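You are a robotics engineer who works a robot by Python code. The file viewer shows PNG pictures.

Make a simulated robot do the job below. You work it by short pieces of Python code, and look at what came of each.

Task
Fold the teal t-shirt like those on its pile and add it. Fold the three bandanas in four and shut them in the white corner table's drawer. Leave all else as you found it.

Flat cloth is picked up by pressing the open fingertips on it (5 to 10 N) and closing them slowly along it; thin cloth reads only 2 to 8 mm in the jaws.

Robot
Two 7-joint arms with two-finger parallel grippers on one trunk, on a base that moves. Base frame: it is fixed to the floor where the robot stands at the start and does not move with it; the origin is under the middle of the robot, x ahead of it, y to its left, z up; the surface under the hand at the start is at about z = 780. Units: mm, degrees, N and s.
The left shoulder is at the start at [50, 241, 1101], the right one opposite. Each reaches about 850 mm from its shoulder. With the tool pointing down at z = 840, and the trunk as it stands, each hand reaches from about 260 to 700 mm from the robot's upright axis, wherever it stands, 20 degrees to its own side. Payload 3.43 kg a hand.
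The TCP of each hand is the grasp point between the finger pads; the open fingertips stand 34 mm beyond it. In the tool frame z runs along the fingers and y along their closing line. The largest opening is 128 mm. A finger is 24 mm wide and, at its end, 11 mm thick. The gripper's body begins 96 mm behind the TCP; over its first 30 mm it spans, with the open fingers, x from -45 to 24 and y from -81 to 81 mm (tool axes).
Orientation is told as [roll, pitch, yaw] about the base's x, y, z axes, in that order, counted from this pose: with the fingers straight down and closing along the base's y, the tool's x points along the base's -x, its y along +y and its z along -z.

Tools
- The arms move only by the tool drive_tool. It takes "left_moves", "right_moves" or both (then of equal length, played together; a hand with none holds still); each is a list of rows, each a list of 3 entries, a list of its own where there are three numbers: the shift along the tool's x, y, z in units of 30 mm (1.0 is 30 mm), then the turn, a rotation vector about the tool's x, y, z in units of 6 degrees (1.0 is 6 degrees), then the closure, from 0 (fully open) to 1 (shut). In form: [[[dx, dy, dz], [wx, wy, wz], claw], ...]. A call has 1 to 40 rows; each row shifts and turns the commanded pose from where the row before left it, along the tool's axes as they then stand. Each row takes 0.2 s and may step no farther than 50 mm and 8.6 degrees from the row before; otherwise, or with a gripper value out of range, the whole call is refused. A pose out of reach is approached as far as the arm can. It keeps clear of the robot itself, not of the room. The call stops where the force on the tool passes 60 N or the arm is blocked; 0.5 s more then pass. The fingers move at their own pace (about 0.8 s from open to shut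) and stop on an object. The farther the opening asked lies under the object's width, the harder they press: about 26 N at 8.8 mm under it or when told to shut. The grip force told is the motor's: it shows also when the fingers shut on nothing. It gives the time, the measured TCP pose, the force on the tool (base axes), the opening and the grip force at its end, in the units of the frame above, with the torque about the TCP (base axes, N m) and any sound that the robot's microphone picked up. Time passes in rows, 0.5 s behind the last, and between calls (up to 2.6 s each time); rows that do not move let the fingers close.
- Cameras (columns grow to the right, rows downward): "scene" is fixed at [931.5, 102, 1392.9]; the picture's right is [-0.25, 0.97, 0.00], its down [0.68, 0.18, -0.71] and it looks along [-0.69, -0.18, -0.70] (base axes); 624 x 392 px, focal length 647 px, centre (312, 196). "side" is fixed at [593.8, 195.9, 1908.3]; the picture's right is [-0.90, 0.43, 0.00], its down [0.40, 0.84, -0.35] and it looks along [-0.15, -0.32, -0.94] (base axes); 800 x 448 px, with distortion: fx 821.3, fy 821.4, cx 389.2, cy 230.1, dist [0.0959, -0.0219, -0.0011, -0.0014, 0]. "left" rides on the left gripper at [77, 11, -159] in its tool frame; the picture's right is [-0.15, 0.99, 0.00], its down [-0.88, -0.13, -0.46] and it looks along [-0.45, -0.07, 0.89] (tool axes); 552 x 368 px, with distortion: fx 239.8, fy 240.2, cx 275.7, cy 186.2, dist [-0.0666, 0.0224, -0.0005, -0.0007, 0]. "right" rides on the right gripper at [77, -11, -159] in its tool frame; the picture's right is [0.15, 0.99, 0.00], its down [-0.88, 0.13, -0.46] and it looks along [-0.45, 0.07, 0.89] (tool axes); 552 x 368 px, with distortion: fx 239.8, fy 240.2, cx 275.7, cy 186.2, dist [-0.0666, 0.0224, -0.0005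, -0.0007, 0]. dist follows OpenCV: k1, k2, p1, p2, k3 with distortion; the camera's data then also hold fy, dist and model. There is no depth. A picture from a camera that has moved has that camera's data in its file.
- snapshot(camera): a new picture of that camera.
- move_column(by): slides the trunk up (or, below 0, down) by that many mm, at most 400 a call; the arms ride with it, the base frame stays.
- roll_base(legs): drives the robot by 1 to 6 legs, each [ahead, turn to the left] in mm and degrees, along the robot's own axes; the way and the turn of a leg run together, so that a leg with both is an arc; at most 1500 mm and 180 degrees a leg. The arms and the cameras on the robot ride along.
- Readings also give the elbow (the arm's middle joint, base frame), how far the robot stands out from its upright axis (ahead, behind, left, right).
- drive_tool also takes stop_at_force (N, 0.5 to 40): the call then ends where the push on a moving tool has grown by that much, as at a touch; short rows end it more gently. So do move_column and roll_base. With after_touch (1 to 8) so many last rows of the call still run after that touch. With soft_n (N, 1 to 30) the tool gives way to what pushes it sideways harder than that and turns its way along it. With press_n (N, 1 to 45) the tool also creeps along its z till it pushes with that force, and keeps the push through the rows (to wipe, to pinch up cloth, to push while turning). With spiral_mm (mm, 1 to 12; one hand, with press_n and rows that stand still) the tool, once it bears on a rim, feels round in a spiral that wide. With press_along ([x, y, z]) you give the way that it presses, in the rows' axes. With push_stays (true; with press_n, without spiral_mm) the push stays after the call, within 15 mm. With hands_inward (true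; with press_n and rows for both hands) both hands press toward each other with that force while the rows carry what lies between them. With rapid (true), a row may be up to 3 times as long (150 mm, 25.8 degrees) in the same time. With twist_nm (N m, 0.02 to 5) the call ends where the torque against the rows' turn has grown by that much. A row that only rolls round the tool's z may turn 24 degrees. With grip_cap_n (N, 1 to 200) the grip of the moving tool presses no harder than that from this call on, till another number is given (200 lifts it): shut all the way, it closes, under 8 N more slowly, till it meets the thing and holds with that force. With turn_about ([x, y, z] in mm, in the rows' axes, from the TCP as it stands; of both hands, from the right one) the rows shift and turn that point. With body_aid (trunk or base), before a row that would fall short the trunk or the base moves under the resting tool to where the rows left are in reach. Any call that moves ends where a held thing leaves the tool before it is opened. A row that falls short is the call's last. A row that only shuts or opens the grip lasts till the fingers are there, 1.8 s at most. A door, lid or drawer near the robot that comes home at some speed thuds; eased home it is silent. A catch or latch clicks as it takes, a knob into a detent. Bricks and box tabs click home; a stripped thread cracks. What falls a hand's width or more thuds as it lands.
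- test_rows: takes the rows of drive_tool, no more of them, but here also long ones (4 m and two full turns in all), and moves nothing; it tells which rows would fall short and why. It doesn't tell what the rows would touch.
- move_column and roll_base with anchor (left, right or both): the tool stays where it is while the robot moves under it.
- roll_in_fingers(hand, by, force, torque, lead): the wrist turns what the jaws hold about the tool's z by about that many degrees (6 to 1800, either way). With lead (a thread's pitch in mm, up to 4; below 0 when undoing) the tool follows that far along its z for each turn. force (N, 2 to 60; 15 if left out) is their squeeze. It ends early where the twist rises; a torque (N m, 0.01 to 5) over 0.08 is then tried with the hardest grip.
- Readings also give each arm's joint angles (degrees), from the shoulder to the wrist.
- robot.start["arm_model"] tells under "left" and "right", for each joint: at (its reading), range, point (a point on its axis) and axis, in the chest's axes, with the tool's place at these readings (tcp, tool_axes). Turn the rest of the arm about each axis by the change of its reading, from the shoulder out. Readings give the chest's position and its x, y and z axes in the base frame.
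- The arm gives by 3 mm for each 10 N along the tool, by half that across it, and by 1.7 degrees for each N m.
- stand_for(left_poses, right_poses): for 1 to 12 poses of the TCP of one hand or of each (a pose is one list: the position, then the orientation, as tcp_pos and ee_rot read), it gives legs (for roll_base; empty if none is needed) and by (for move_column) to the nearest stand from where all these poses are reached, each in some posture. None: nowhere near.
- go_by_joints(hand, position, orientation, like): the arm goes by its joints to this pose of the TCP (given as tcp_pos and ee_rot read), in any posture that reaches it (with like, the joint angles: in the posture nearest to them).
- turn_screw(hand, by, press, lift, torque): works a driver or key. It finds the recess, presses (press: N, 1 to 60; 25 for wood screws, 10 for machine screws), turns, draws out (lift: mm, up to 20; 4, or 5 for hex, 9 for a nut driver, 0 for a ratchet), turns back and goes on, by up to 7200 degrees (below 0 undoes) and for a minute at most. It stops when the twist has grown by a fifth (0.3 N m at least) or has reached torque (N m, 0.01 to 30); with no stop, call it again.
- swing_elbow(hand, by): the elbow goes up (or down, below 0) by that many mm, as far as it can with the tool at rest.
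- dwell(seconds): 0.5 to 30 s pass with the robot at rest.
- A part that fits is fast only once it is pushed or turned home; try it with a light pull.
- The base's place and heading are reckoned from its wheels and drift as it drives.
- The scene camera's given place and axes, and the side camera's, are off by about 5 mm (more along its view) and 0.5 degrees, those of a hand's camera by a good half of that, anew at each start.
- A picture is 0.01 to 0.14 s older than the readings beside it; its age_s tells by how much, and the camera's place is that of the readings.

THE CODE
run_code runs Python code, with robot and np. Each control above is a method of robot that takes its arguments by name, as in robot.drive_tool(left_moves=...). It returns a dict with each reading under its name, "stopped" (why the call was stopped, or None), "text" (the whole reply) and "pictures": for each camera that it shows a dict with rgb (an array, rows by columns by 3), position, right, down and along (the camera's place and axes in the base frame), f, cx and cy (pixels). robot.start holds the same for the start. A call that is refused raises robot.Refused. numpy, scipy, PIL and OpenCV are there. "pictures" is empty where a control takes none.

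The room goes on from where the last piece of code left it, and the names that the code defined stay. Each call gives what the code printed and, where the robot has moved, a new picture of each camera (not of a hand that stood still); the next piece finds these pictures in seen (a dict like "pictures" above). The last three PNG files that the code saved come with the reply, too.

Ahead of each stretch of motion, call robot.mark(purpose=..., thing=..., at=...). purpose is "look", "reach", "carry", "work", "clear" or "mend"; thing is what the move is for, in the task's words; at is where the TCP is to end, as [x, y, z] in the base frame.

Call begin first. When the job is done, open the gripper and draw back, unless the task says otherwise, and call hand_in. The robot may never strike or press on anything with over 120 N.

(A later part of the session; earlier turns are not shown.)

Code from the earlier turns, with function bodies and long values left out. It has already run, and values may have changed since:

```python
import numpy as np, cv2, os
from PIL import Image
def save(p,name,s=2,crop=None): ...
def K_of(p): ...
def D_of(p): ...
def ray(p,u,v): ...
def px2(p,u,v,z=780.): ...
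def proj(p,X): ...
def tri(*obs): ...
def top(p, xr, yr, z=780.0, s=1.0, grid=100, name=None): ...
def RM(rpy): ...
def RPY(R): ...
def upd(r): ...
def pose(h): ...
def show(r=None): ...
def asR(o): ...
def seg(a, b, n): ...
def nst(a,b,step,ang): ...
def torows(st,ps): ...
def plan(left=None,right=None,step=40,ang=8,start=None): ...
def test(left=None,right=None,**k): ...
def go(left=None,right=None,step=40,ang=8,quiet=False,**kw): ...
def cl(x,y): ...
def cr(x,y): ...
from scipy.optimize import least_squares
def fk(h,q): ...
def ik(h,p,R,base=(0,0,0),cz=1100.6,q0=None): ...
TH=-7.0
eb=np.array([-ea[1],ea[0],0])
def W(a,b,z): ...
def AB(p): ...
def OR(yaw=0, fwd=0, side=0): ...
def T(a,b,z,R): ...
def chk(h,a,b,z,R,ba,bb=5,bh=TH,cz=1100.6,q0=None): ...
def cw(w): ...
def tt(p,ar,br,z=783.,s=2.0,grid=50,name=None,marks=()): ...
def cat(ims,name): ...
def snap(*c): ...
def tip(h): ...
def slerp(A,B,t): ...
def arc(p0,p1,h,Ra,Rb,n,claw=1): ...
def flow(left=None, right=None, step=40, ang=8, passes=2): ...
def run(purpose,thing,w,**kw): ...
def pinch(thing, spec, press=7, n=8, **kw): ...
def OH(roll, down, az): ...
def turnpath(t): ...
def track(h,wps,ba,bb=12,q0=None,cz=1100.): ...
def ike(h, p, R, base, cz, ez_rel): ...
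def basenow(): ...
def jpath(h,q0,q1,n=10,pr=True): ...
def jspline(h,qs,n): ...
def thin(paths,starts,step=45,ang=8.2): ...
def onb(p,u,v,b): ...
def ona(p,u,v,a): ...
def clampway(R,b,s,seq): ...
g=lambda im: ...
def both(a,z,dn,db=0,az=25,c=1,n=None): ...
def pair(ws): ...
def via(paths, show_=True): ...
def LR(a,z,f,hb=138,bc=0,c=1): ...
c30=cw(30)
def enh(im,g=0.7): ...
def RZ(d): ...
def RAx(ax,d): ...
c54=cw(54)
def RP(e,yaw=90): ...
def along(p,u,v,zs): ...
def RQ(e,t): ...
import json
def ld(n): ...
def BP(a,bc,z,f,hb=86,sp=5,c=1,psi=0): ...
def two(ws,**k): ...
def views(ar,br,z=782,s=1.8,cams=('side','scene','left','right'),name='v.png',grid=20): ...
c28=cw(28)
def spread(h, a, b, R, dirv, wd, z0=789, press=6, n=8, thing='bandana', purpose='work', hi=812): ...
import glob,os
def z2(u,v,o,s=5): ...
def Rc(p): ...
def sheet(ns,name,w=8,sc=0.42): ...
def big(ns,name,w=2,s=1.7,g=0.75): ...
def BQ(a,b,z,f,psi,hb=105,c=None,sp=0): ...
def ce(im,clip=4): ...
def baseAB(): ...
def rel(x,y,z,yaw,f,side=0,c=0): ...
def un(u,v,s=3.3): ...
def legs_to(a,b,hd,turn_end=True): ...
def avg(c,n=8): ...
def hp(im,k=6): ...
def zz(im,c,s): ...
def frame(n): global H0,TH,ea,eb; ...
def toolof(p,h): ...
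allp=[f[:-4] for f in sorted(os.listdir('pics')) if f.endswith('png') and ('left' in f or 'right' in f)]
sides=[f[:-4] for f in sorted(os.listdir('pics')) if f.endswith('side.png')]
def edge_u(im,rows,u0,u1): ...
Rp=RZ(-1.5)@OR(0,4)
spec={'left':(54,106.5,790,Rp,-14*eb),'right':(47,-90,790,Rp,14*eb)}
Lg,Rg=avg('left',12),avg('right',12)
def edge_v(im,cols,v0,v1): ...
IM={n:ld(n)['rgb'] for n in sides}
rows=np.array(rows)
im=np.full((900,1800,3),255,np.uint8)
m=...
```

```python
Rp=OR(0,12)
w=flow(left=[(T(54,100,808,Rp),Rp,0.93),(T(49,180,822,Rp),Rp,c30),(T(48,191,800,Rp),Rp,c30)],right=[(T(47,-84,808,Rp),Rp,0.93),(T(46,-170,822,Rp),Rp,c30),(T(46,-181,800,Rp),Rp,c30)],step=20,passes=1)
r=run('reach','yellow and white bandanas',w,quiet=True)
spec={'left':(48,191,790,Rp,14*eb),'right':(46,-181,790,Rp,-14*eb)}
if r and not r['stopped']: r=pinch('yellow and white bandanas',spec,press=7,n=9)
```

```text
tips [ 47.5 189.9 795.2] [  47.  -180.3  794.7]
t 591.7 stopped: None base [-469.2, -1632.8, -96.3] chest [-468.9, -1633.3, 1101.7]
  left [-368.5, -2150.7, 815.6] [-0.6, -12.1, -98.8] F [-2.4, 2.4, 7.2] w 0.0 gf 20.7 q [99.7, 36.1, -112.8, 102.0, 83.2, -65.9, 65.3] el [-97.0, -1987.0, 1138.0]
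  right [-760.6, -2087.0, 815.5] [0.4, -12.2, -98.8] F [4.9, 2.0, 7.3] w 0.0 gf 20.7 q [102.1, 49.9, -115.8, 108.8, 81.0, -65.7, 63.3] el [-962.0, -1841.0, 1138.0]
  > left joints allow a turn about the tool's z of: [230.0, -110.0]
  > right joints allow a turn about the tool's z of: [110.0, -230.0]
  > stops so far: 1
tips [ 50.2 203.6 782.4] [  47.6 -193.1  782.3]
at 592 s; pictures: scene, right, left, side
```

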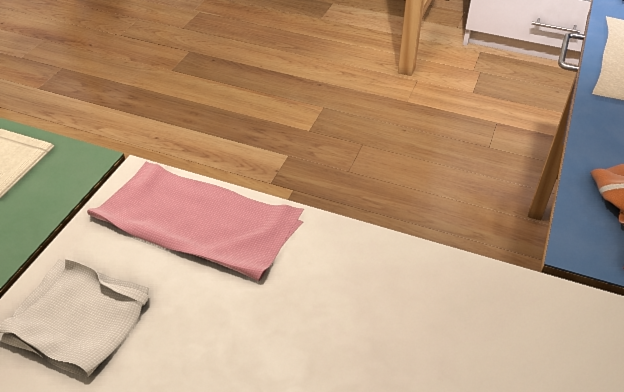

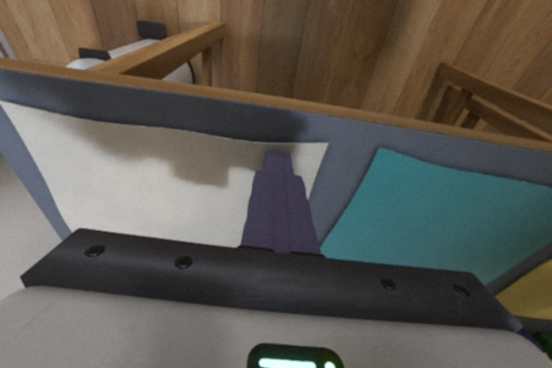

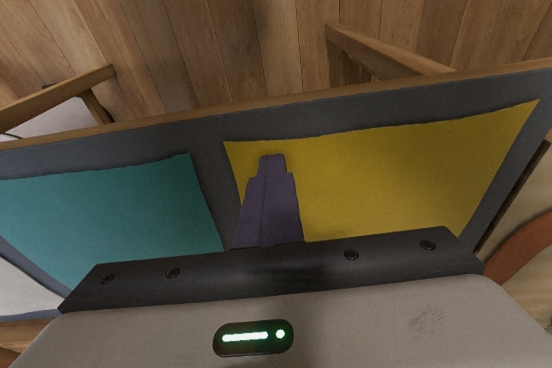

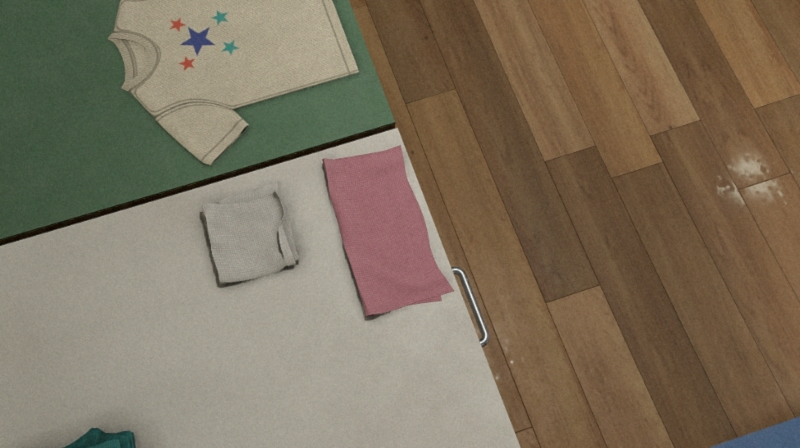

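```python
scs=[f[:-4] for f in sorted(os.listdir('pics')) if f.endswith('scene.png') and int(f[:3])>=800]
print(scs)
def gr(im): x=cv2.cvtColor(im,cv2.COLOR_RGB2GRAY).astype(np.float32);return np.log(x+5)-np.log(cv2.GaussianBlur(x,(0,0),5)+5)
ref=gr(ld(scs[-1])['rgb'])
for n in scs[:-1]:
    g=gr(ld(n)['rgb']);o=[]
    for (u0,v0,u1,v1) in ((80,195,130,235),(235,250,285,290),(280,195,315,235),(55,250,110,290),(110,275,160,320),(55,345,110,385),(530,250,570,285)):
        M=np.eye(2,3,dtype=np.float32)
        try: cv2.findTransformECC(ref[v0:v1,u0:u1],g[v0:v1,u0:u1],M,cv2.MOTION_TRANSLATION);o.append(M[:,2].round(2).tolist())
        except Exception as e: o.append(None)
    print(n,[[round(x,2) for x in y] if y else None for y in o])
frame('white')
cat([ce(tt(ld(n),(300,720),(-1150,-700),782,1.0,grid=100),3) for n in ('605_left','612_right','760_right','686_right')],'s2.png')
frame('far')
```

```text
['803_scene', '806_scene', '811_scene', '814_scene', '818_scene', '821_scene', '826_scene', '831_scene', '835_scene', '838_scene', '841_scene', '844_scene', '864_scene', '871_scene', '874_scene', '878_scene', '907_scene']
803_scene [[-0.01, -0.0], [-0.0, 0.01], [0.01, 0.0], [0.04, 0.02], [0.02, -0.0], [0.01, -0.0], [0.58, 0.17]]
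806_scene [[-0.01, -0.01], [0.02, 0.03], [0.03, 0.01], [0.05, 0.02], [0.02, -0.01], [-0.0, 0.01], [0.58, 0.15]]
811_scene [[-0.02, 0.0], [0.01, 0.02], [0.03, 0.02], [0.05, 0.02], [0.03, -0.02], [0.02, -0.0], [0.53, 0.15]]
814_scene [[-0.01, -0.01], [0.01, 0.0], [0.03, 0.02], [0.04, 0.03], [0.0, -0.01], [-0.0, -0.01], [0.6, 0.17]]
818_scene [[-0.0, 0.01], [0.02, 0.01], [0.02, 0.02], [0.02, 0.02], [0.03, 0.0], [0.02, 0.01], [0.6, 0.17]]
821_scene [[-0.0, -0.0], [-0.0, 0.02], [0.02, 0.01], [0.03, 0.03], [0.04, 0.0], [0.02, 0.01], [0.52, 0.16]]
826_scene [[-0.01, 0.0], [0.01, 0.01], [0.02, 0.01], [0.02, 0.03], [0.04, -0.01], [0.02, 0.01], [0.6, 0.16]]
831_scene [[0.01, 0.01], [0.01, 0.02], [0.02, 0.01], [0.01, 0.02], [0.04, -0.0], [0.0, 0.01], [0.59, 0.17]]
835_scene [[-0.01, 0.01], [0.02, -0.0], [0.46, 0.21], [0.04, 0.01], [0.02, 0.01], [0.01, 0.01], [0.32, 0.1]]
838_scene [[0.0, 0.02], [0.0, 0.01], [0.51, 0.23], [0.02, 0.0], [0.01, 0.01], [0.03, 0.02], [0.3, 0.09]]
841_scene [[-0.0, 0.01], [-0.01, -0.01], [0.01, 0.0], [-0.01, 0.01], [-0.02, -0.01], [0.01, -0.0], [-0.02, -0.02]]
844_scene [[-0.0, 0.0], [-0.01, -0.02], [-0.01, 0.01], [-0.01, 0.01], [-0.01, 0.0], [0.02, 0.0], [-0.01, -0.01]]
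864_scene [[0.0, 0.01], [0.01, -0.01], [0.02, 0.01], [0.0, 0.02], [-0.0, -0.01], [0.02, 0.0], [0.0, 0.0]]
871_scene [[-0.01, 0.0], [0.0, -0.01], [0.01, -0.0], [0.01, 0.03], [-0.0, -0.01], [0.02, -0.01], [-0.02, 0.0]]
874_scene [[-0.01, 0.01], [0.02, -0.01], [0.01, 0.01], [-0.01, 0.0], [-0.0, -0.0], [0.0, 0.01], [-0.0, -0.02]]
878_scene [[0.01, 0.02], [0.02, -0.02], [0.01, 0.01], [0.02, 0.02], [-0.0, 0.0], [0.02, -0.01], [-0.02, -0.0]]
at 592 s; pictures: s2.png
```

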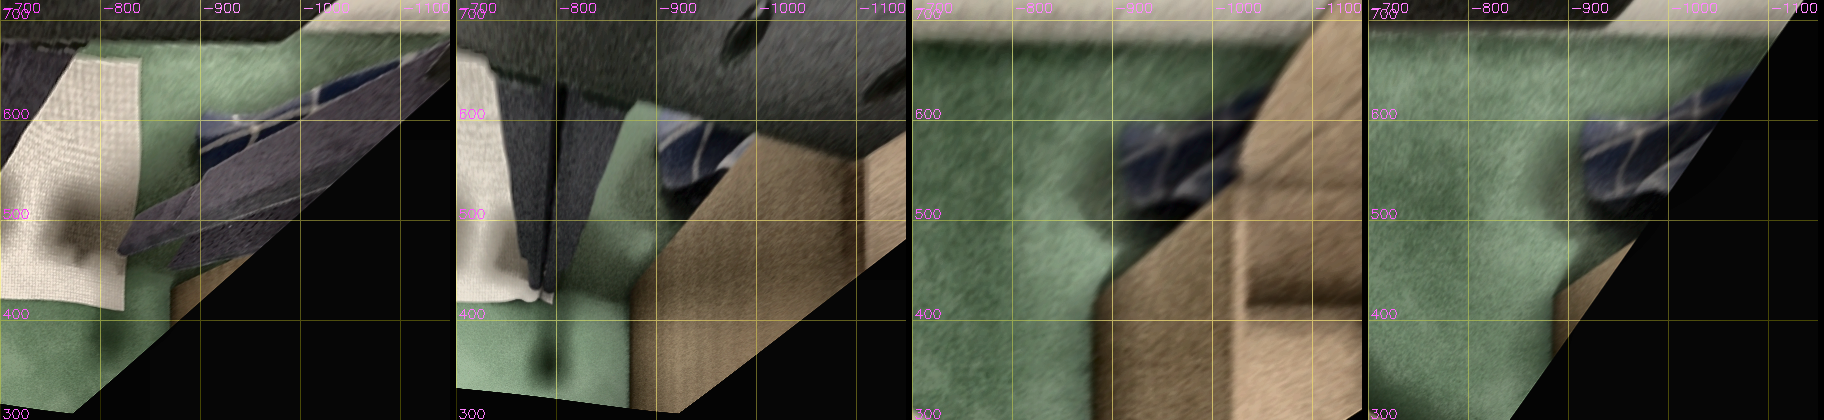

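```python
Rp=OR(0,12)
w=flow(left=[(T(45,205,840,Rp),Rp,1),rel(400,300,1380,50,48)],right=[(T(43,-195,840,Rp),Rp,1),rel(400,-300,1380,-62,48)],step=42)
r=run('look','third bandana',w)
if r and not r['stopped']:
    Qa3={c:avg(c,6) for c in('left','right')}
    for c,n in(('left','s1.png'),('right','s3.png')): Image.fromarray(cv2.resize(enh(Qa3[c]['rgb'],0.9)[:260][::-1,::-1],None,fx=3.3,fy=3.3,interpolation=cv2.INTER_CUBIC)).save(n)
```

```text
NOT RUN left hand would fall short: row 16 (row 16: joint 1, 6 at its end (1 is at the shoulder); short by 30.0 mm and 3.0 degrees; the last pose is in reach with the trunk moved by 100.0 mm; with body_aid the robot looks for a place from which the rows are in reach)
right hand would fall short: row 15, 16 (row 15: joint 1, 6 at its end (1 is at the shoulder); short by 4.0 mm and 0.0 degrees; the last pose is in reach with the trunk moved by 100.0 mm; with body_aid the robot looks for a place from which the rows are in reach)
at 592 s; pictures: scene, side
```

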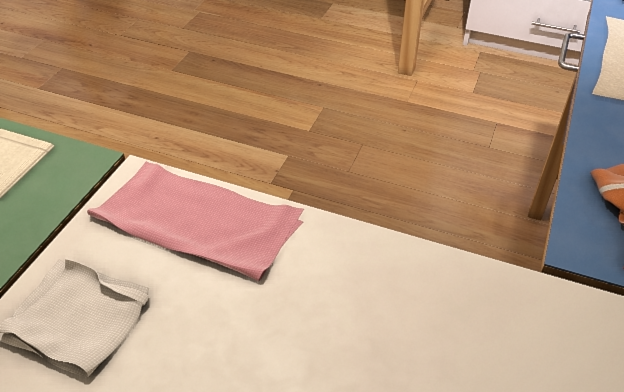

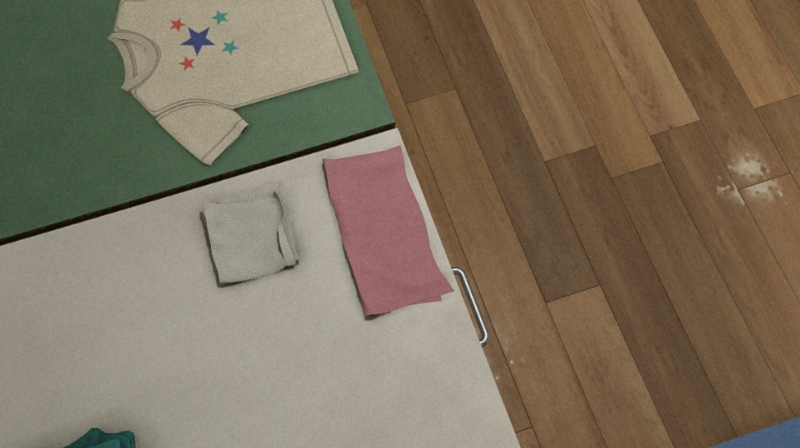

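```python
Lp=avg('left',8)
w=flow(left=[(T(45,205,840,Rp),Rp,1),rel(440,300,1320,50,50)],right=[(T(43,-195,840,Rp),Rp,1),rel(430,-310,1320,-60,50)],step=42)
r=run('look','third bandana',w)
if r and not r['stopped']:
    Qa3={c:avg(c,6) for c in('left','right')}
    for c,n in(('left','s1.png'),('right','s3.png')): Image.fromarray(cv2.resize(enh(Qa3[c]['rgb'],0.9)[:260][::-1,::-1],None,fx=3.3,fy=3.3,interpolation=cv2.INTER_CUBIC)).save(n)
```

```text
left noise 5.722749014819023
t 595.1 stopped: None base [-469.2, -1632.8, -96.3] chest [-469.4, -1634.6, 1101.4]
  left [-239.2, -2085.9, 1339.8] [0.5, -50.2, -46.6] F [-1.1, 1.5, -0.5] w 127.7 gf 0.0 q [162.0, 26.4, -113.2, 84.6, 96.9, -115.3, 83.6] el [-125.0, -1820.0, 1371.0]
  right [-798.3, -2018.7, 1338.8] [-0.4, -50.3, -155.9] F [-0.3, 0.0, -1.4] w 128.0 gf 0.0 q [165.2, 20.4, -122.7, 80.6, 102.0, -115.2, 88.1] el [-816.0, -1733.0, 1385.0]
  > left joints allow a turn about the tool's z of: [250.0, -90.0]
  > right joints allow a turn about the tool's z of: [80.0, -260.0]
  > stops so far: 1
tips [ -25.   342.5 1318. ] [  -7.2 -263.2 1317.1]
left noise 4.514633887238578
right noise 2.8392836349268142
at 595 s; pictures: scene, right, left, side, s1.png, s3.png
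```

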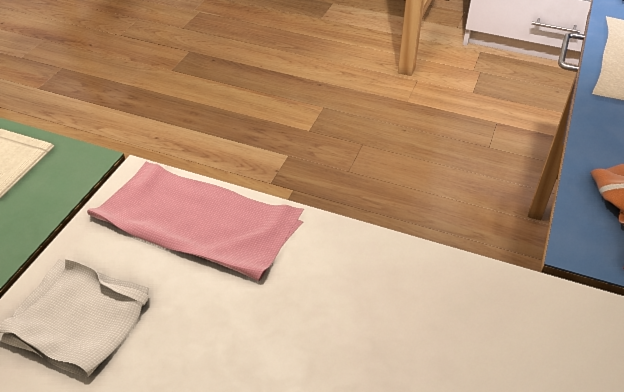

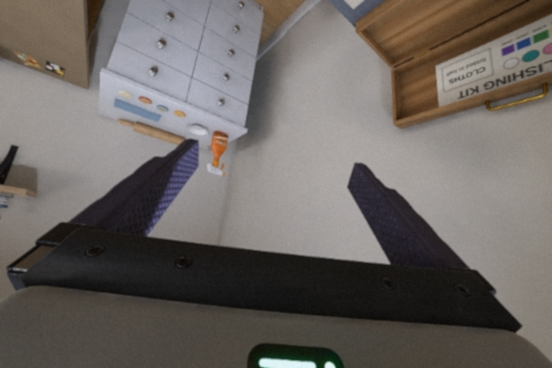

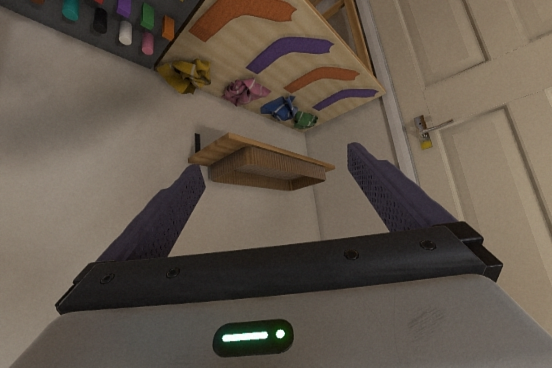

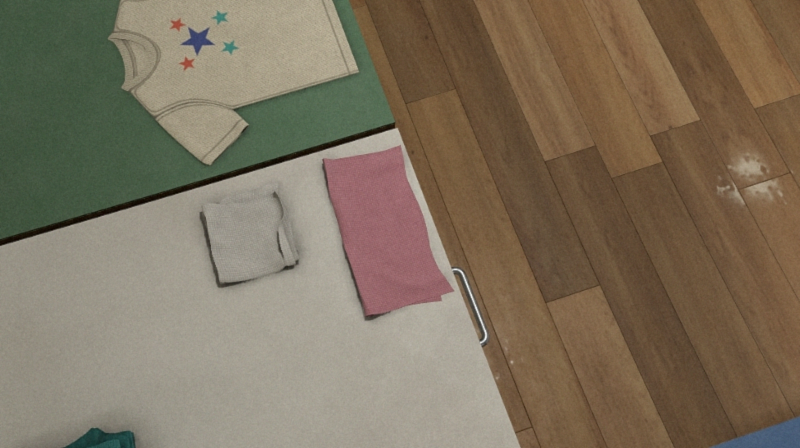

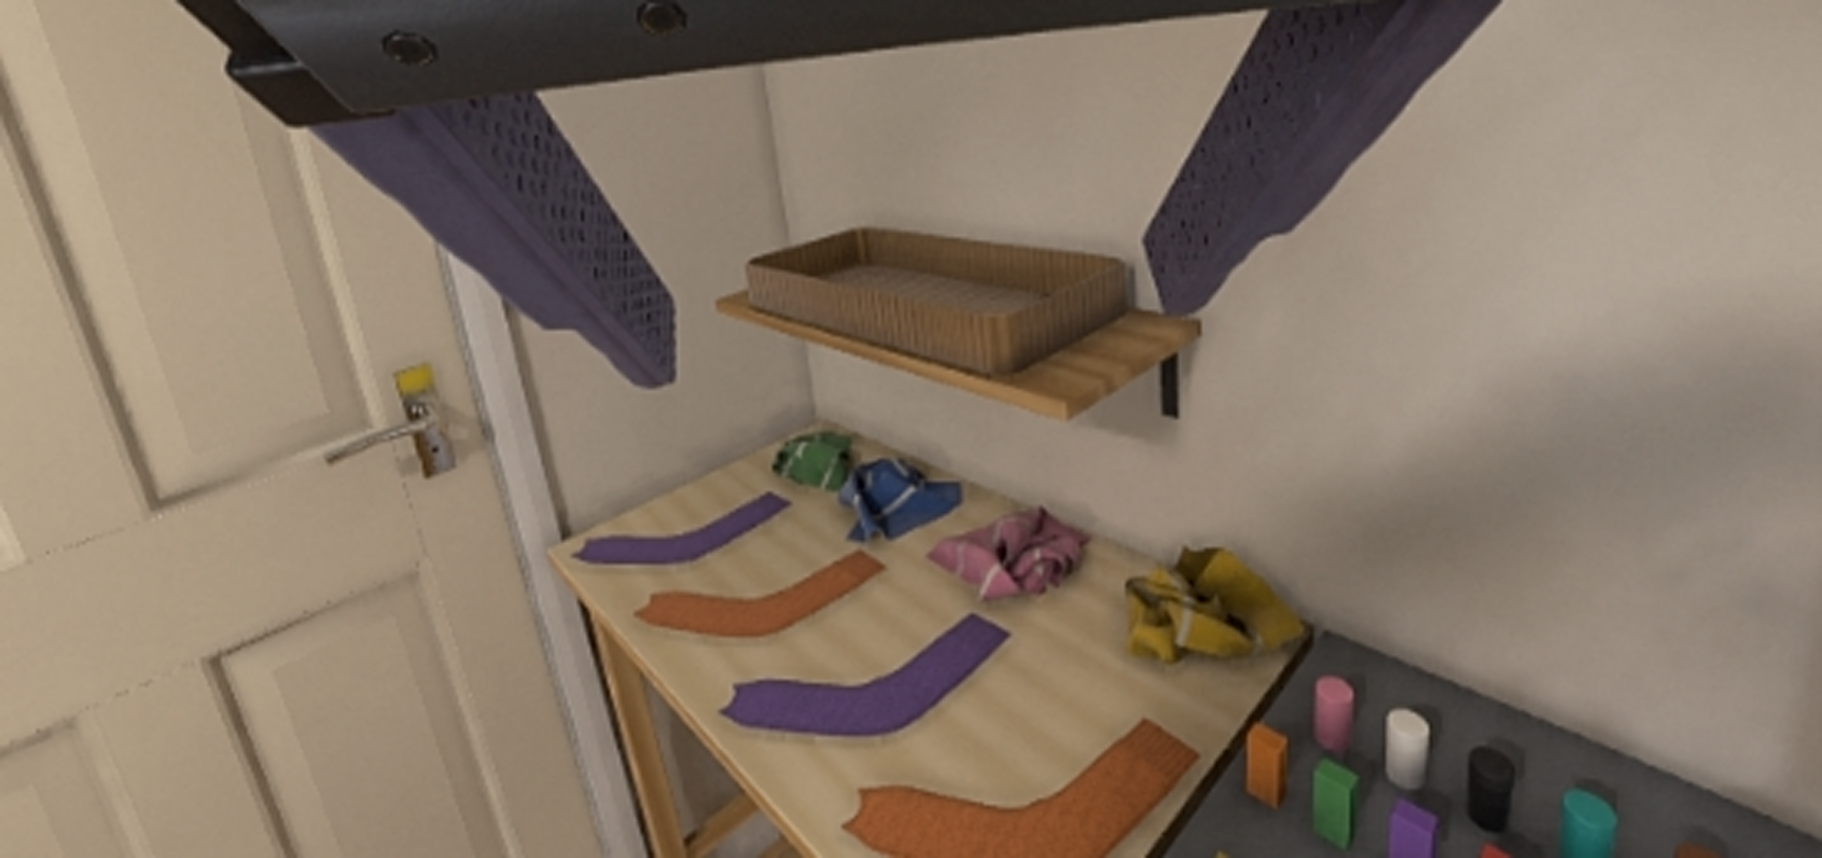

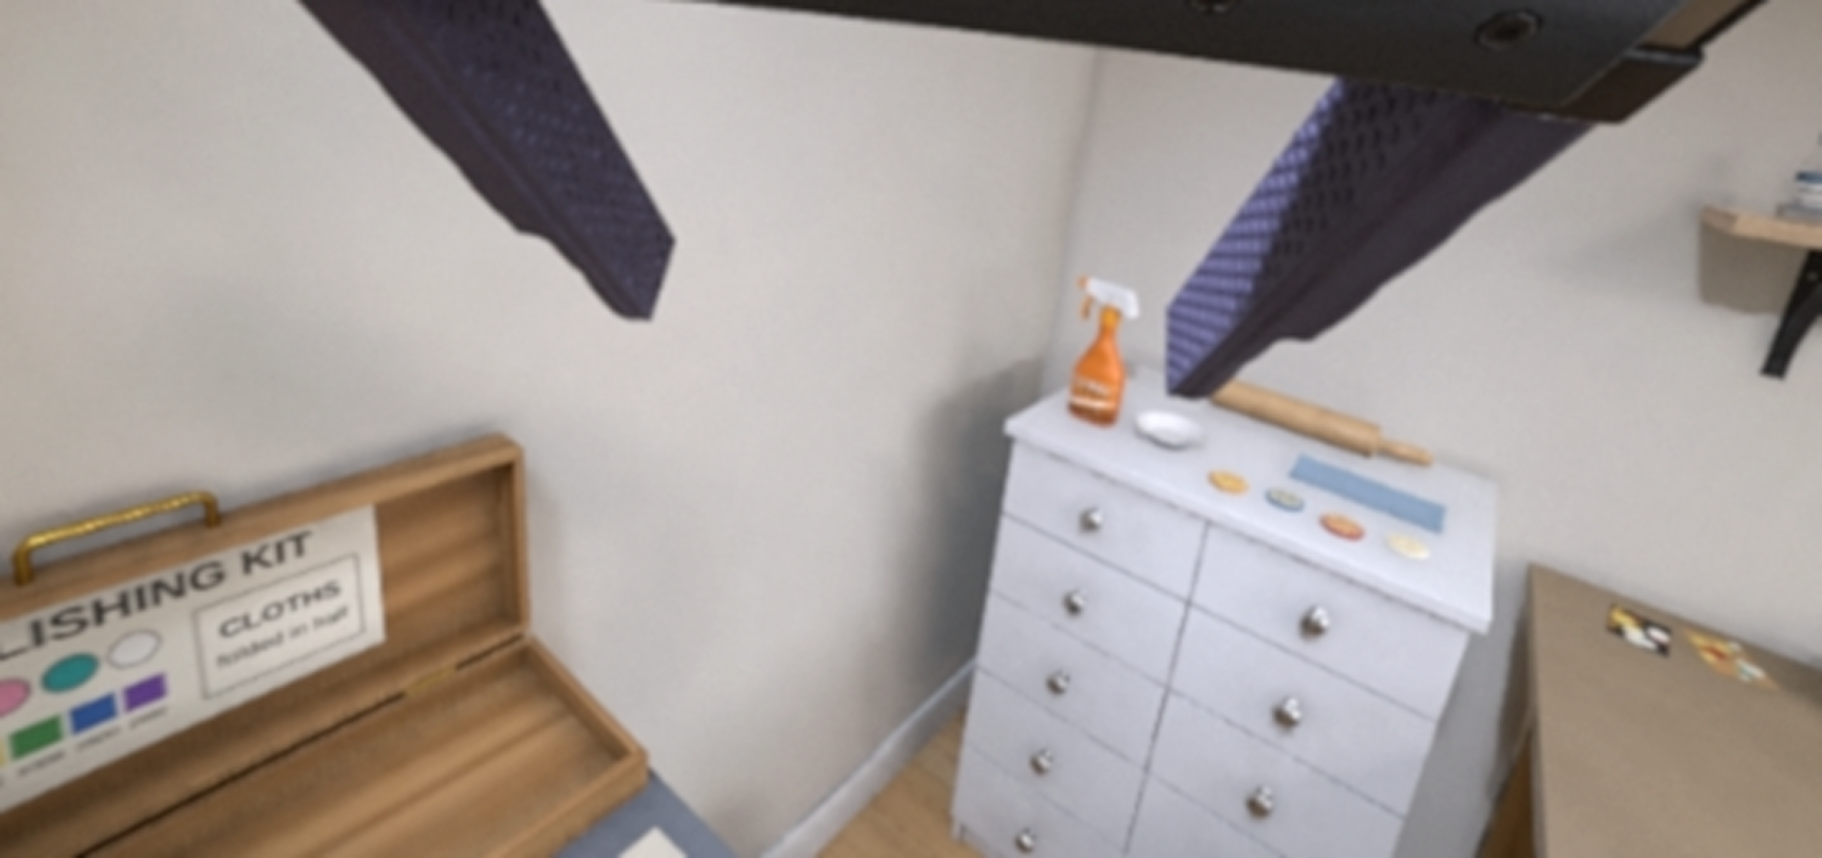

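```python
frame('white')
def cover(n,pts):
    d=json.load(open('pics/'+n+'.json'));uv=proj(d,np.array([W(*p) for p in pts]));ok=(uv[:,0]>0)&(uv[:,0]<552)&(uv[:,1]>0)&(uv[:,1]<228)
    return ok.mean(),np.linalg.norm(np.array(d['position'])-W(*np.mean(pts,0)))
for nm,pts in (('back mid',[(a,b,781) for a in(400,530,660) for b in (280,400,520)]),('back left',[(a,b,781) for a in(400,530,660) for b in (520,630,740)]),('mid',[(a,b,781) for a in(200,300,400) for b in (280,380,480)])):
    res=[(n,*cover(n,pts)) for n in allp];res=[x for x in res if x[1]>0.6];res.sort(key=lambda x:x[2]);o=[];
    for x in res:
        if not o or abs(x[2]-o[-1][2])>3: o.append(x)
    print(nm,[(n,round(c,1),int(d)) for n,c,d in o[:10]])
big(['590_left','580_left','346_right','353_right'],'h3.png',g=1.2)
```

```text
back mid [('320_left', np.float64(0.7), 639), ('012_left', np.float64(1.0), 740), ('650_left', np.float64(0.7), 817), ('248_right', np.float64(0.8), 827), ('623_left', np.float64(1.0), 833), ('195_right', np.float64(1.0), 865), ('151_right', np.float64(1.0), 875), ('764_left', np.float64(1.0), 891), ('178_right', np.float64(1.0), 911), ('160_right', np.float64(1.0), 915)]
back left [('012_left', np.float64(1.0), 836), ('005_left', np.float64(1.0), 908), ('623_left', np.float64(0.8), 992), ('770_left', np.float64(0.9), 1030), ('151_right', np.float64(1.0), 1052), ('178_right', np.float64(1.0), 1077), ('166_right', np.float64(1.0), 1094), ('183_right', np.float64(1.0), 1101), ('830_right', np.float64(1.0), 1110), ('154_right', np.float64(1.0), 1125)]
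mid [('049_left', np.float64(0.7), 278), ('036_right', np.float64(0.7), 421), ('322_left', np.float64(0.8), 481), ('012_left', np.float64(0.7), 619), ('650_left', np.float64(0.8), 670), ('005_left', np.float64(1.0), 677), ('623_left', np.float64(0.7), 702), ('195_right', np.float64(0.9), 719), ('151_right', np.float64(1.0), 728), ('770_left', np.float64(1.0), 731)]
at 595 s; pictures: h3.png
```

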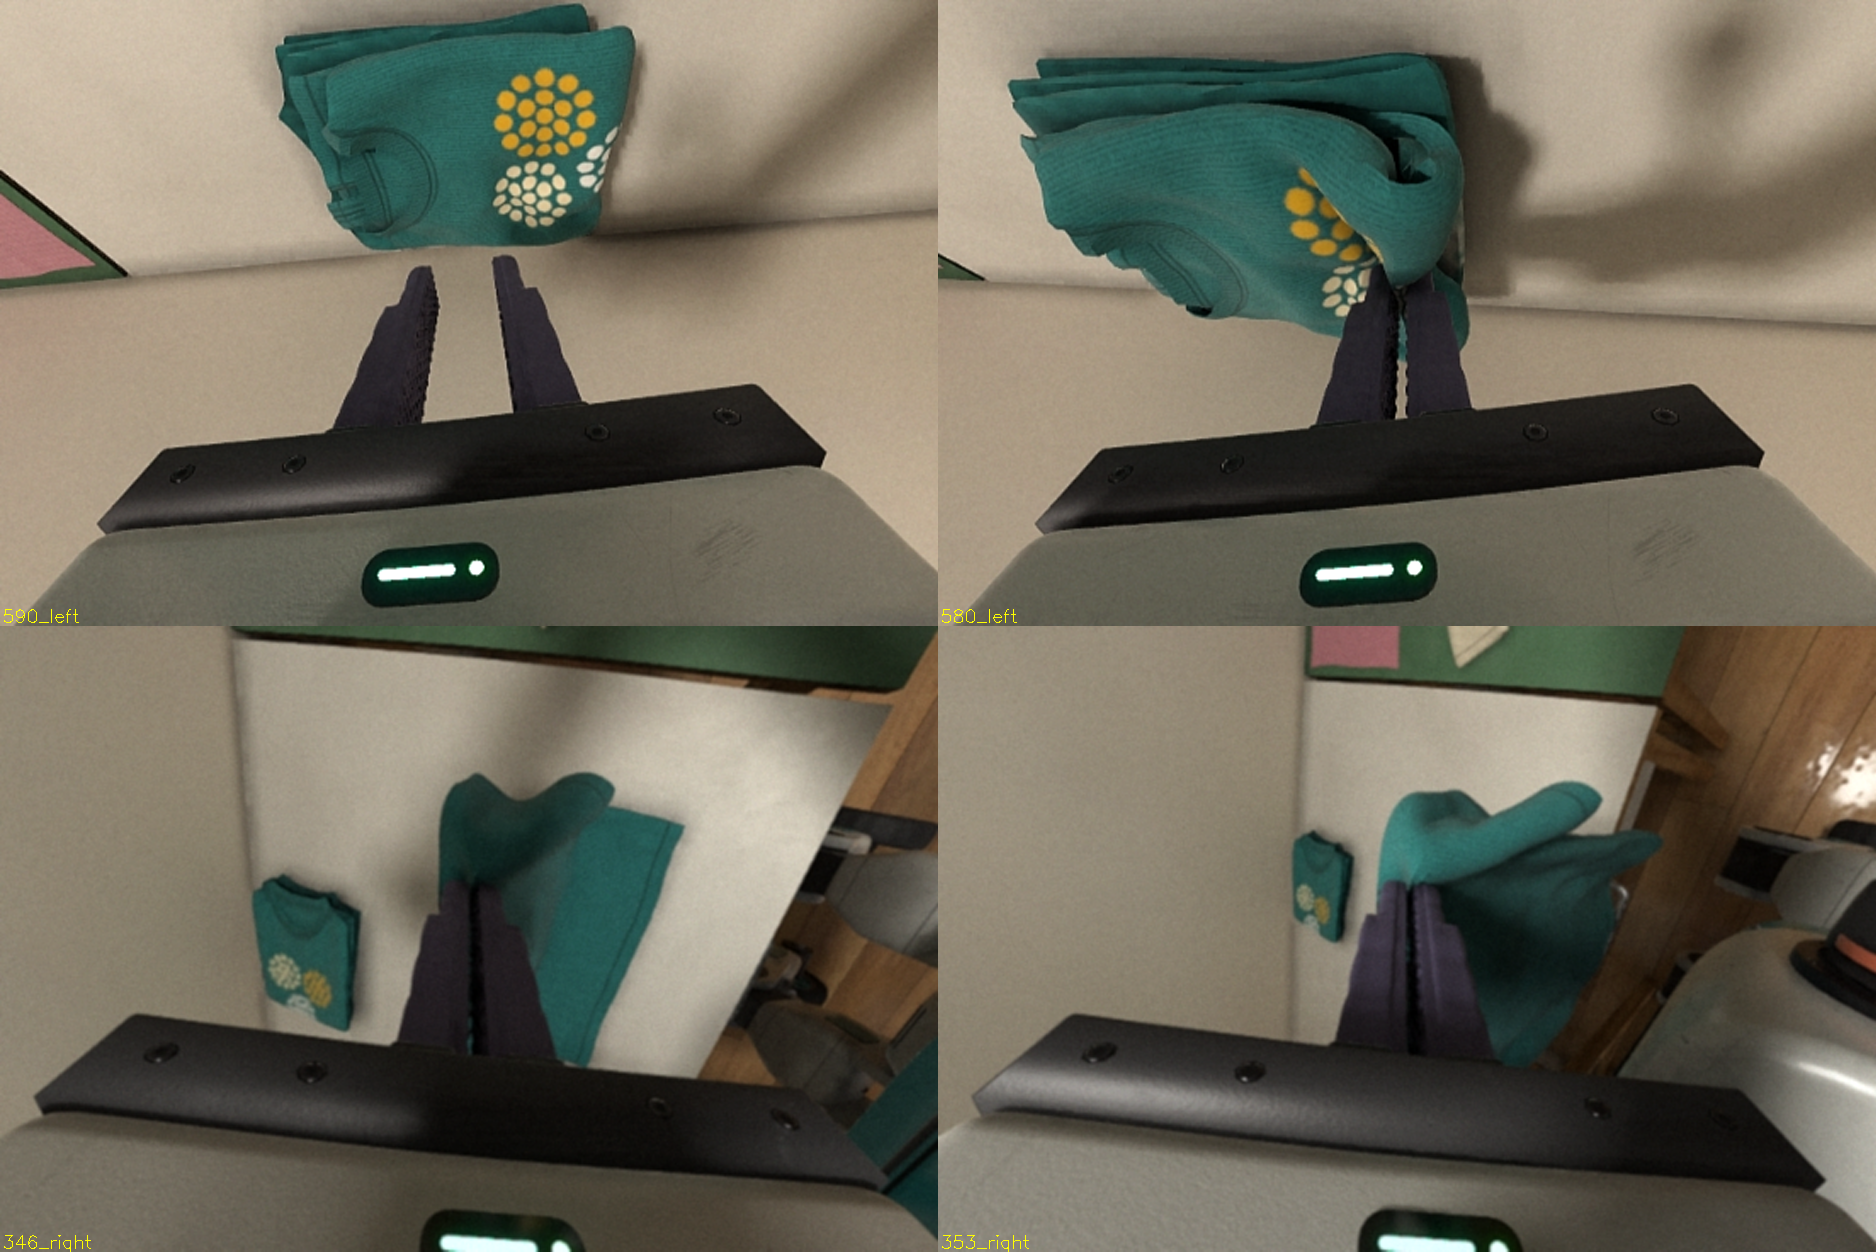

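```python
robot.mark(purpose='look',thing='third bandana',at=[float(v) for v in W(-300,-1150,1340)])
r=upd(robot.roll_base(legs=[[-80,30],[0,135],[150,5]]));show(r);print(baseAB())
Qa4={c:avg(c,6) for c in('left','right')}
for c,n in(('left','s2.png'),('right','s4.png')): Image.fromarray(cv2.resize(enh(Qa4[c]['rgb'],0.9)[:260][::-1,::-1],None,fx=3.3,fy=3.3,interpolation=cv2.INTER_CUBIC)).save(n)
```

```text
t 603.8 stopped: None base [-430.5, -1417.1, 72.7] chest [-431.6, -1414.7, 1101.4]
  left [-573.4, -928.2, 1338.9] [0.4, -50.1, 122.6] F [1.4, -0.4, 0.7] w 127.7 gf 0.1 q [161.9, 26.6, -112.9, 84.9, 96.7, -115.3, 83.8] el [-736.0, -1168.0, 1370.0]
  right [-36.4, -1098.9, 1338.6] [-0.4, -50.3, 13.4] F [1.9, -0.5, -0.8] w 128.0 gf 0.0 q [165.1, 20.6, -122.5, 80.8, 101.8, -115.2, 88.1] el [-72.0, -1383.0, 1385.0]
  > stops so far: 1
(np.float64(-628.3782907307402), np.float64(-1451.6000563992525), 79.7)
left noise 6.057969533868219
right noise 4.413108760110467
at 604 s; pictures: scene, right, left, side, s2.png, s4.png
```

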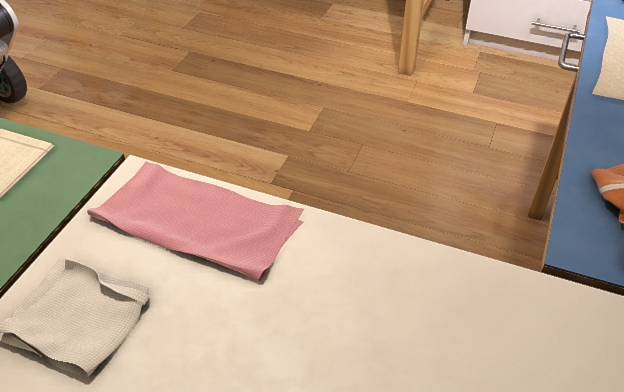

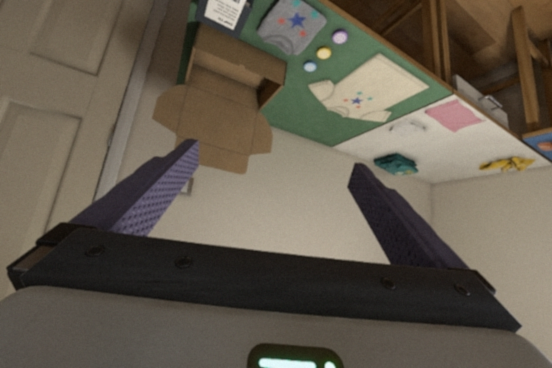

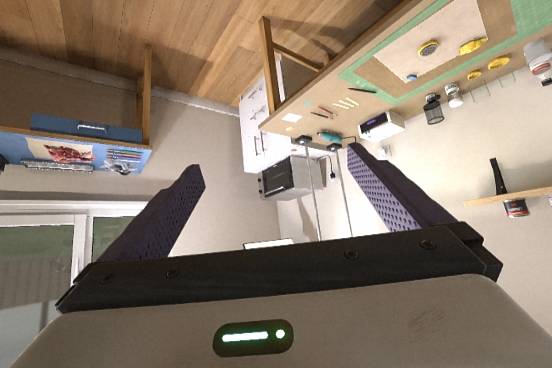

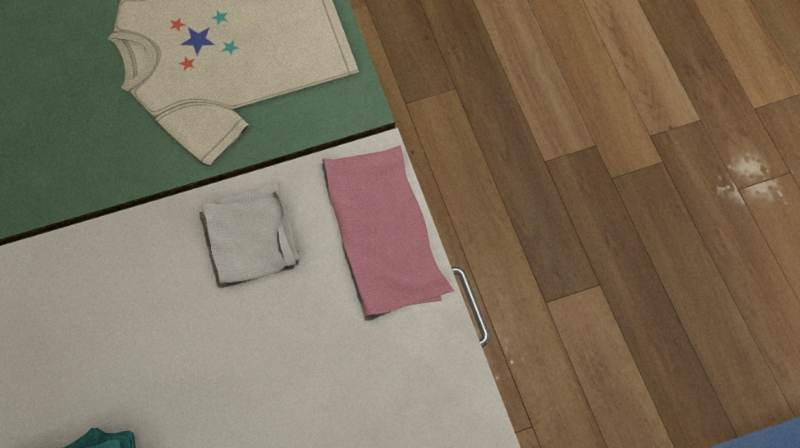

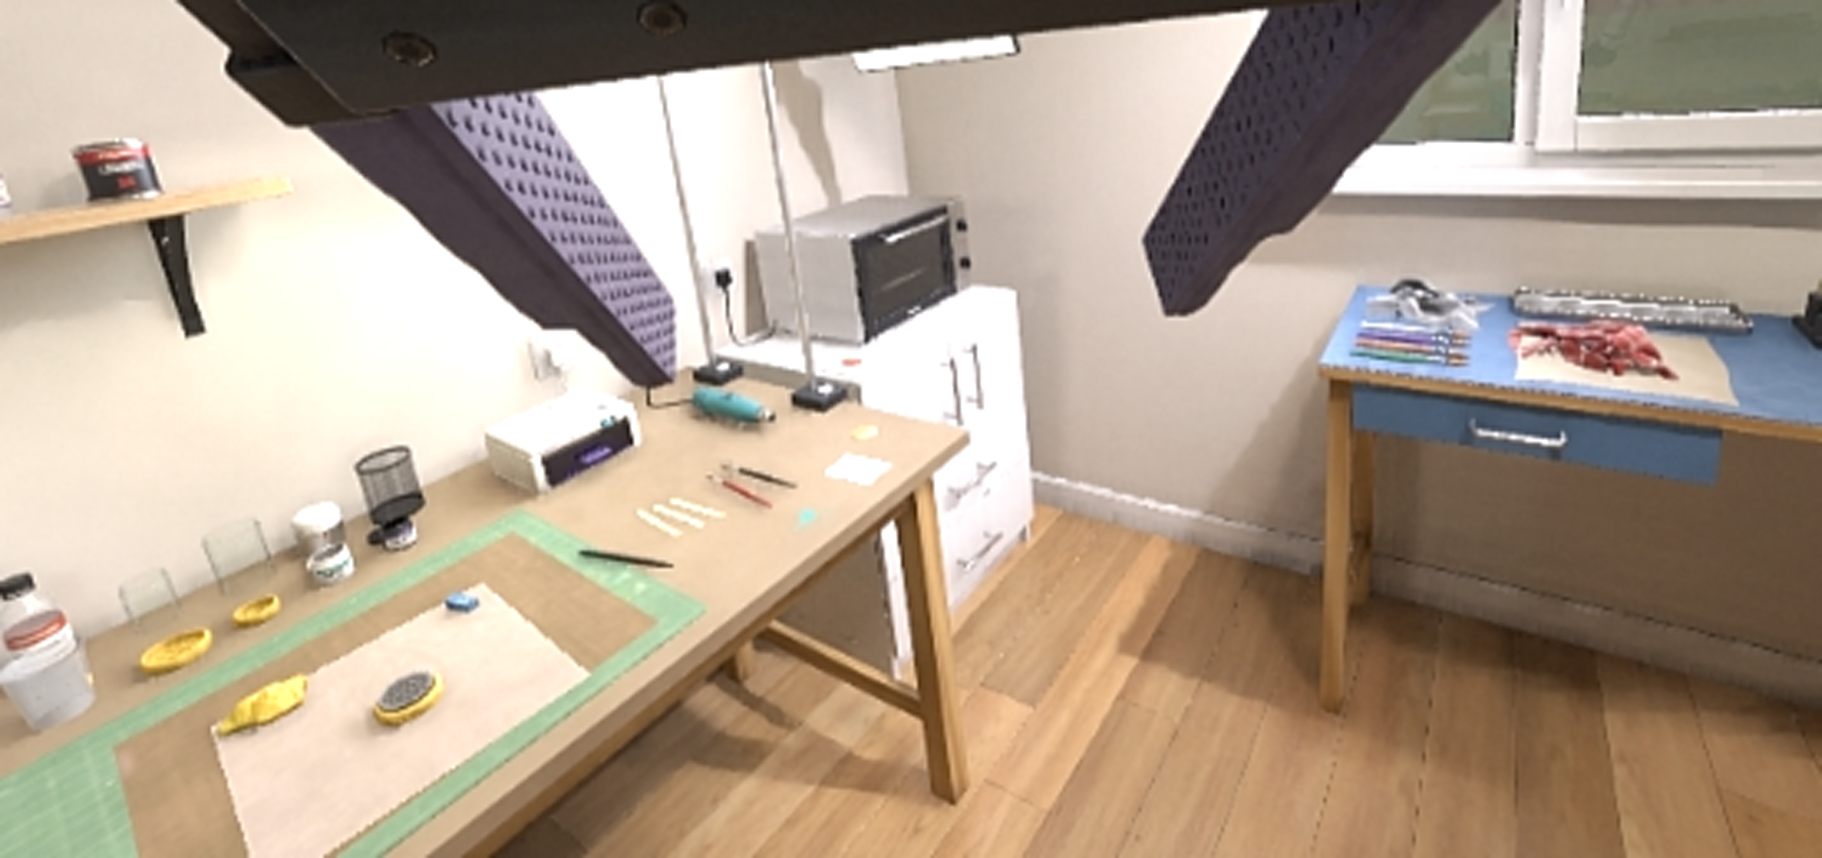

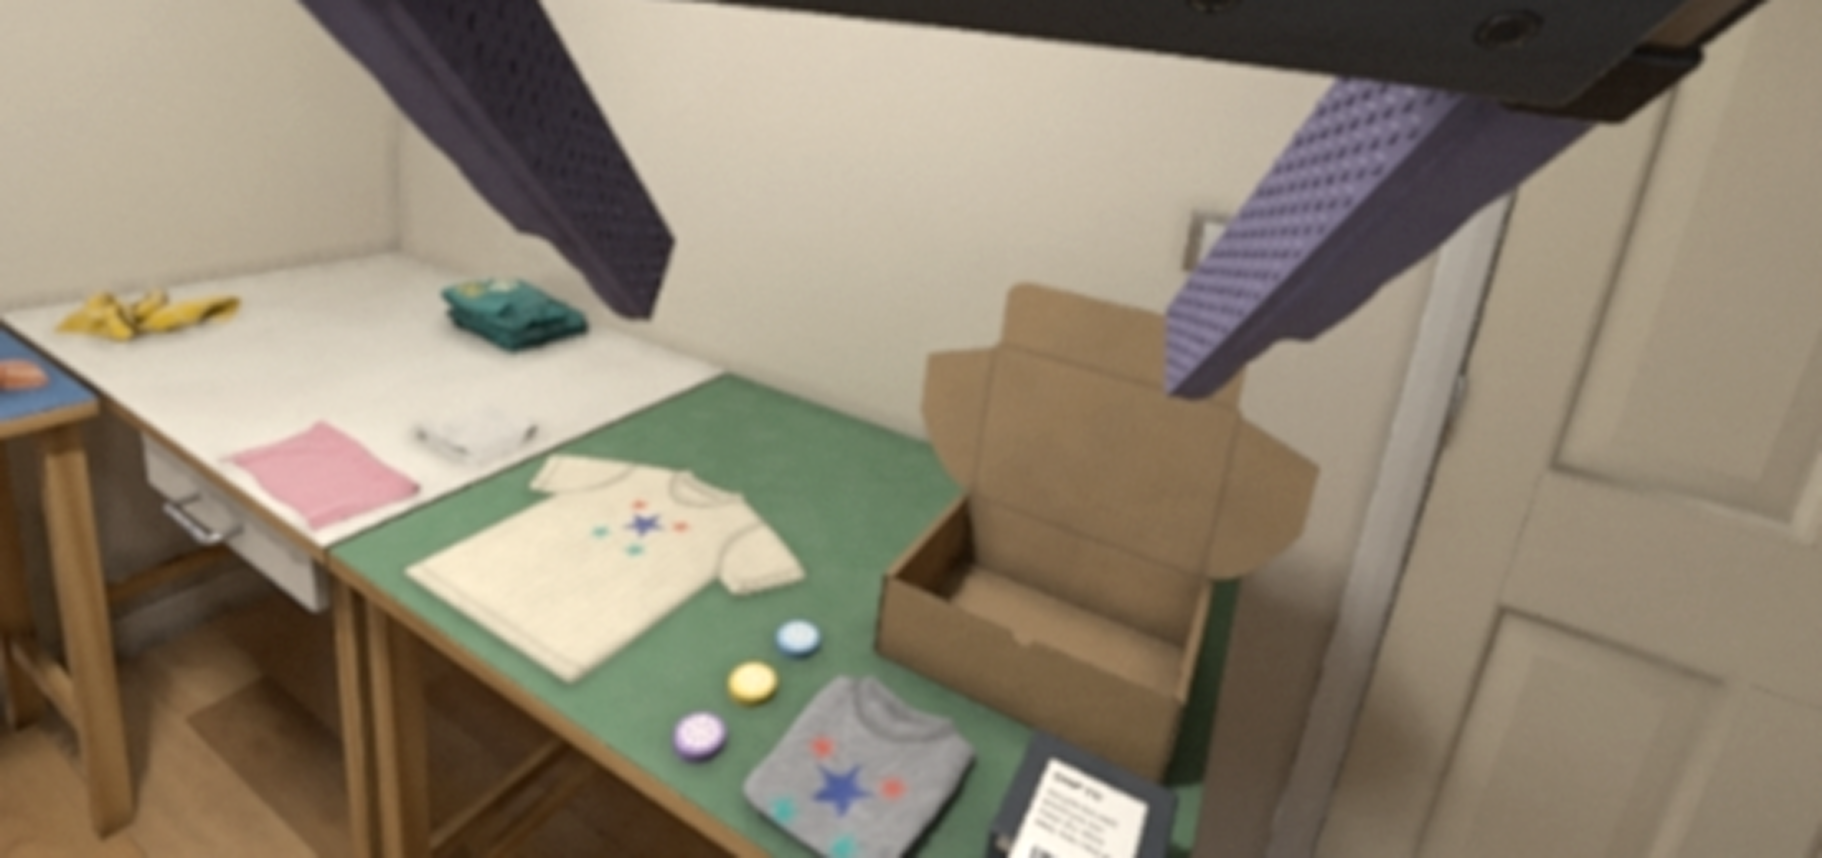

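```python
q0L=np.array([99.9,25,-105,100,82,-68,77.]);q0R=q0L.copy()
for yw in (90,-90):
    for a_ in (-33,-160,-285):
        q=chk('left',a_,-4,690,OR(yw,24),-610,-80,TH,q0=q0L+np.array([0,0,0,0,0,0,yw*0.9]))
for yw in (90,-90):
    for a_ in (-33,-285):
        q=chk('left',a_,-4,690,OR(yw,24),-610,-80,TH,q0=q0L-np.array([0,0,0,0,0,0,yw*0.9]))
chk('right',255,-140,786,OR(0,30),-490,-80,TH,q0=q0R);chk('right',255,-140,786,OR(0,24),-460,-80,TH,q0=q0R)
chk('right',70,-138,786,OR(0,20),-610,-80,TH,q0=q0R)
chk('right',-120,-60,680,OR(0,10),-610,-80,TH,q0=q0R);chk('right',-120,120,680,OR(0,10),-610,-80,TH,q0=q0R)
```

```text
left (-33, -4, 690) err 0.0 [  83.   19. -111.   85.   59.  -60.  170.] elbow [347. 323. -43.] wrist [ 467.   76. -164.]
left (-160, -4, 690) err 0.0 [ 52.  28. -81. 113.  32. -89. 170.] elbow [ 275.  369. -171.] wrist [ 340.   76. -164.]
left (-285, -4, 690) err 0.0 [  29.   27.  -75.  132.   12. -107.  170.] elbow [ 192.  364. -247.] wrist [ 215.   76. -164.]
left (-33, -4, 690) err 0.0 [  87.   17. -116.   85.   62.  -56.   -8.] elbow [350. 316. -26.] wrist [ 467.   76. -164.]
left (-160, -4, 690) err 0.0 [  85.   23. -117.  113.   48.  -69.   14.] elbow [341. 346. -32.] wrist [ 340.   76. -164.]
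left (-285, -4, 690) err 0.0 [  79.   20. -121.  132.   38.  -86.   34.] elbow [340. 331. -65.] wrist [ 215.   76. -164.]
left (-33, -4, 690) err 0.0 [ 60.  21. -78.  85.  41. -77. 155.] elbow [ 310.  331. -144.] wrist [ 467.   76. -164.]
left (-285, -4, 690) err 0.0 [  19.   24.  -67.  132.    5. -108.  160.] elbow [ 154.  350. -272.] wrist [ 215.   76. -164.]
left (-33, -4, 690) err 0.0 [  96.   11. -131.   85.   71.  -46.   -2.] elbow [357. 286.  20.] wrist [ 467.   76. -164.]
left (-285, -4, 690) err 0.0 [ 102.    1. -139.  132.   44.  -66.   57.] elbow [357. 234.  49.] wrist [ 215.   76. -164.]
right (255, -140, 786) err 0.0 [  87.   -1. -106.   35.   81.  -55.   44.] elbow [ 359. -214.  -23.] wrist [610. -60. -81.]
right (255, -140, 786) err 0.0 [  88.    1. -104.   39.   84.  -61.   44.] elbow [ 360. -226.  -16.] wrist [605. -60. -68.]
right (70, -138, 786) err 0.0 [  90.    5. -105.   49.   84.  -65.   48.] elbow [ 361. -247.   -6.] wrist [588. -58. -61.]
right (-120, -60, 680) err 0.0 [  84.    4. -111.   79.   78.  -65.   81.] elbow [ 358. -244.  -39.] wrist [ 443.   20. -155.]
right (-120, 120, 680) err 32.6 [ 68. -21. -90.  48.  60. -75.  72.] elbow [ 312. -111. -105.] wrist [ 428.  162. -152.]
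at 604 s; pictures: none, as the robot has not moved
```

```python
def rel2(x,y,z,R,c):
    a0,b0,h=baseAB();hr=np.radians(h);R=RZ(h)@R
    return (T(a0+x*np.cos(hr)-y*np.sin(hr),b0+x*np.sin(hr)+y*np.cos(hr),z,R),R,c)
def sim(legs,s=None):
    a,b,h=s or baseAB()
    for L,t in legs:
        c=L*(np.sinc(t/360));a+=c*np.cos(np.radians(h+t/2));b+=c*np.sin(np.radians(h+t/2));h+=t
    return np.array([a,b,h])
f=lambda x:[[250,x[0]],[x[1],0],[350,x[2]]]
x=least_squares(lambda x:sim(f(x))-[-490,-80,0],[15,900,-95]).x;lg=[[float(v) for v in l] for l in f(x)];print(lg,sim(lg[:2]),sim(lg))
w=flow(left=[rel2(430,190,910,OR(-90,20),c28)],right=[rel2(590,-70,910,OR(0,27),c54)],step=42)
r=run('reach','grey bandana',w)
if r and not r['stopped']:
    robot.mark(purpose='reach',thing='grey bandana',at=[float(v) for v in W(100,-150,940)])
    r=upd(robot.roll_base(legs=lg));show(r);print(baseAB(),tip('left'),tip('right'))
    Q=snap('side','scene','left','right')
    views((-80,360),(-320,120),z=782,s=1.05,name='s1.png',grid=50)
```

```text
[[250.0, 15.560664443773533], [896.5717739933257, 0.0], [350.0, -95.26066444377354]] [-699.6 -309.8   95.3] [-490.  -80.    0.]
t 608.0 stopped: None base [-430.4, -1416.6, 72.7] chest [-431.5, -1414.6, 1100.9]
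  left [-488.9, -958.8, 941.4] [20.1, 0.0, -17.5] F [0.9, -2.2, -0.7] w 28.5 gf 0.1 q [126.7, 49.2, -117.3, 129.1, 89.3, -71.8, -12.8] el [-807.0, -1059.0, 1223.0]
  right [-193.7, -887.0, 940.2] [0.2, -26.9, 72.6] F [0.5, -2.1, -0.7] w 54.1 gf 0.0 q [118.7, 17.6, -119.3, 91.7, 91.0, -61.2, 73.7] el [-33.0, -1204.0, 1237.0]
  > left joints allow a turn about the tool's z of: [160.0, -180.0]
  > right joints allow a turn about the tool's z of: [100.0, -240.0]
  > stops so far: 1
tips [-738.7 -994.6  909.5] [-453.9 -883.7  909.9]
t 618.3 stopped: None base [-127.8, -84.3, -8.7] chest [-130.8, -85.5, 1100.9]
  left [311.3, 39.9, 941.8] [20.0, 0.0, -98.7] F [-0.3, -0.7, -1.1] w 28.5 gf 0.1 q [126.6, 49.0, -117.2, 129.0, 89.5, -72.0, -12.7] el [165.0, 339.0, 1223.0]
  right [427.4, -241.1, 940.0] [0.2, -26.9, -8.8] F [-0.4, -0.6, -0.5] w 54.1 gf 0.1 q [118.5, 17.6, -119.2, 91.6, 90.9, -61.2, 73.6] el [138.0, -447.0, 1236.0]
  > stops so far: 1
  > cut short: leg 3
(np.float64(-491.80913957115257), np.float64(-95.64941314133898), -1.6999999999999993) [-56.7  82.3 909.9] [  96.6 -182.4  909.7]
at 618 s; pictures: scene, right, left, side, s1.png
```

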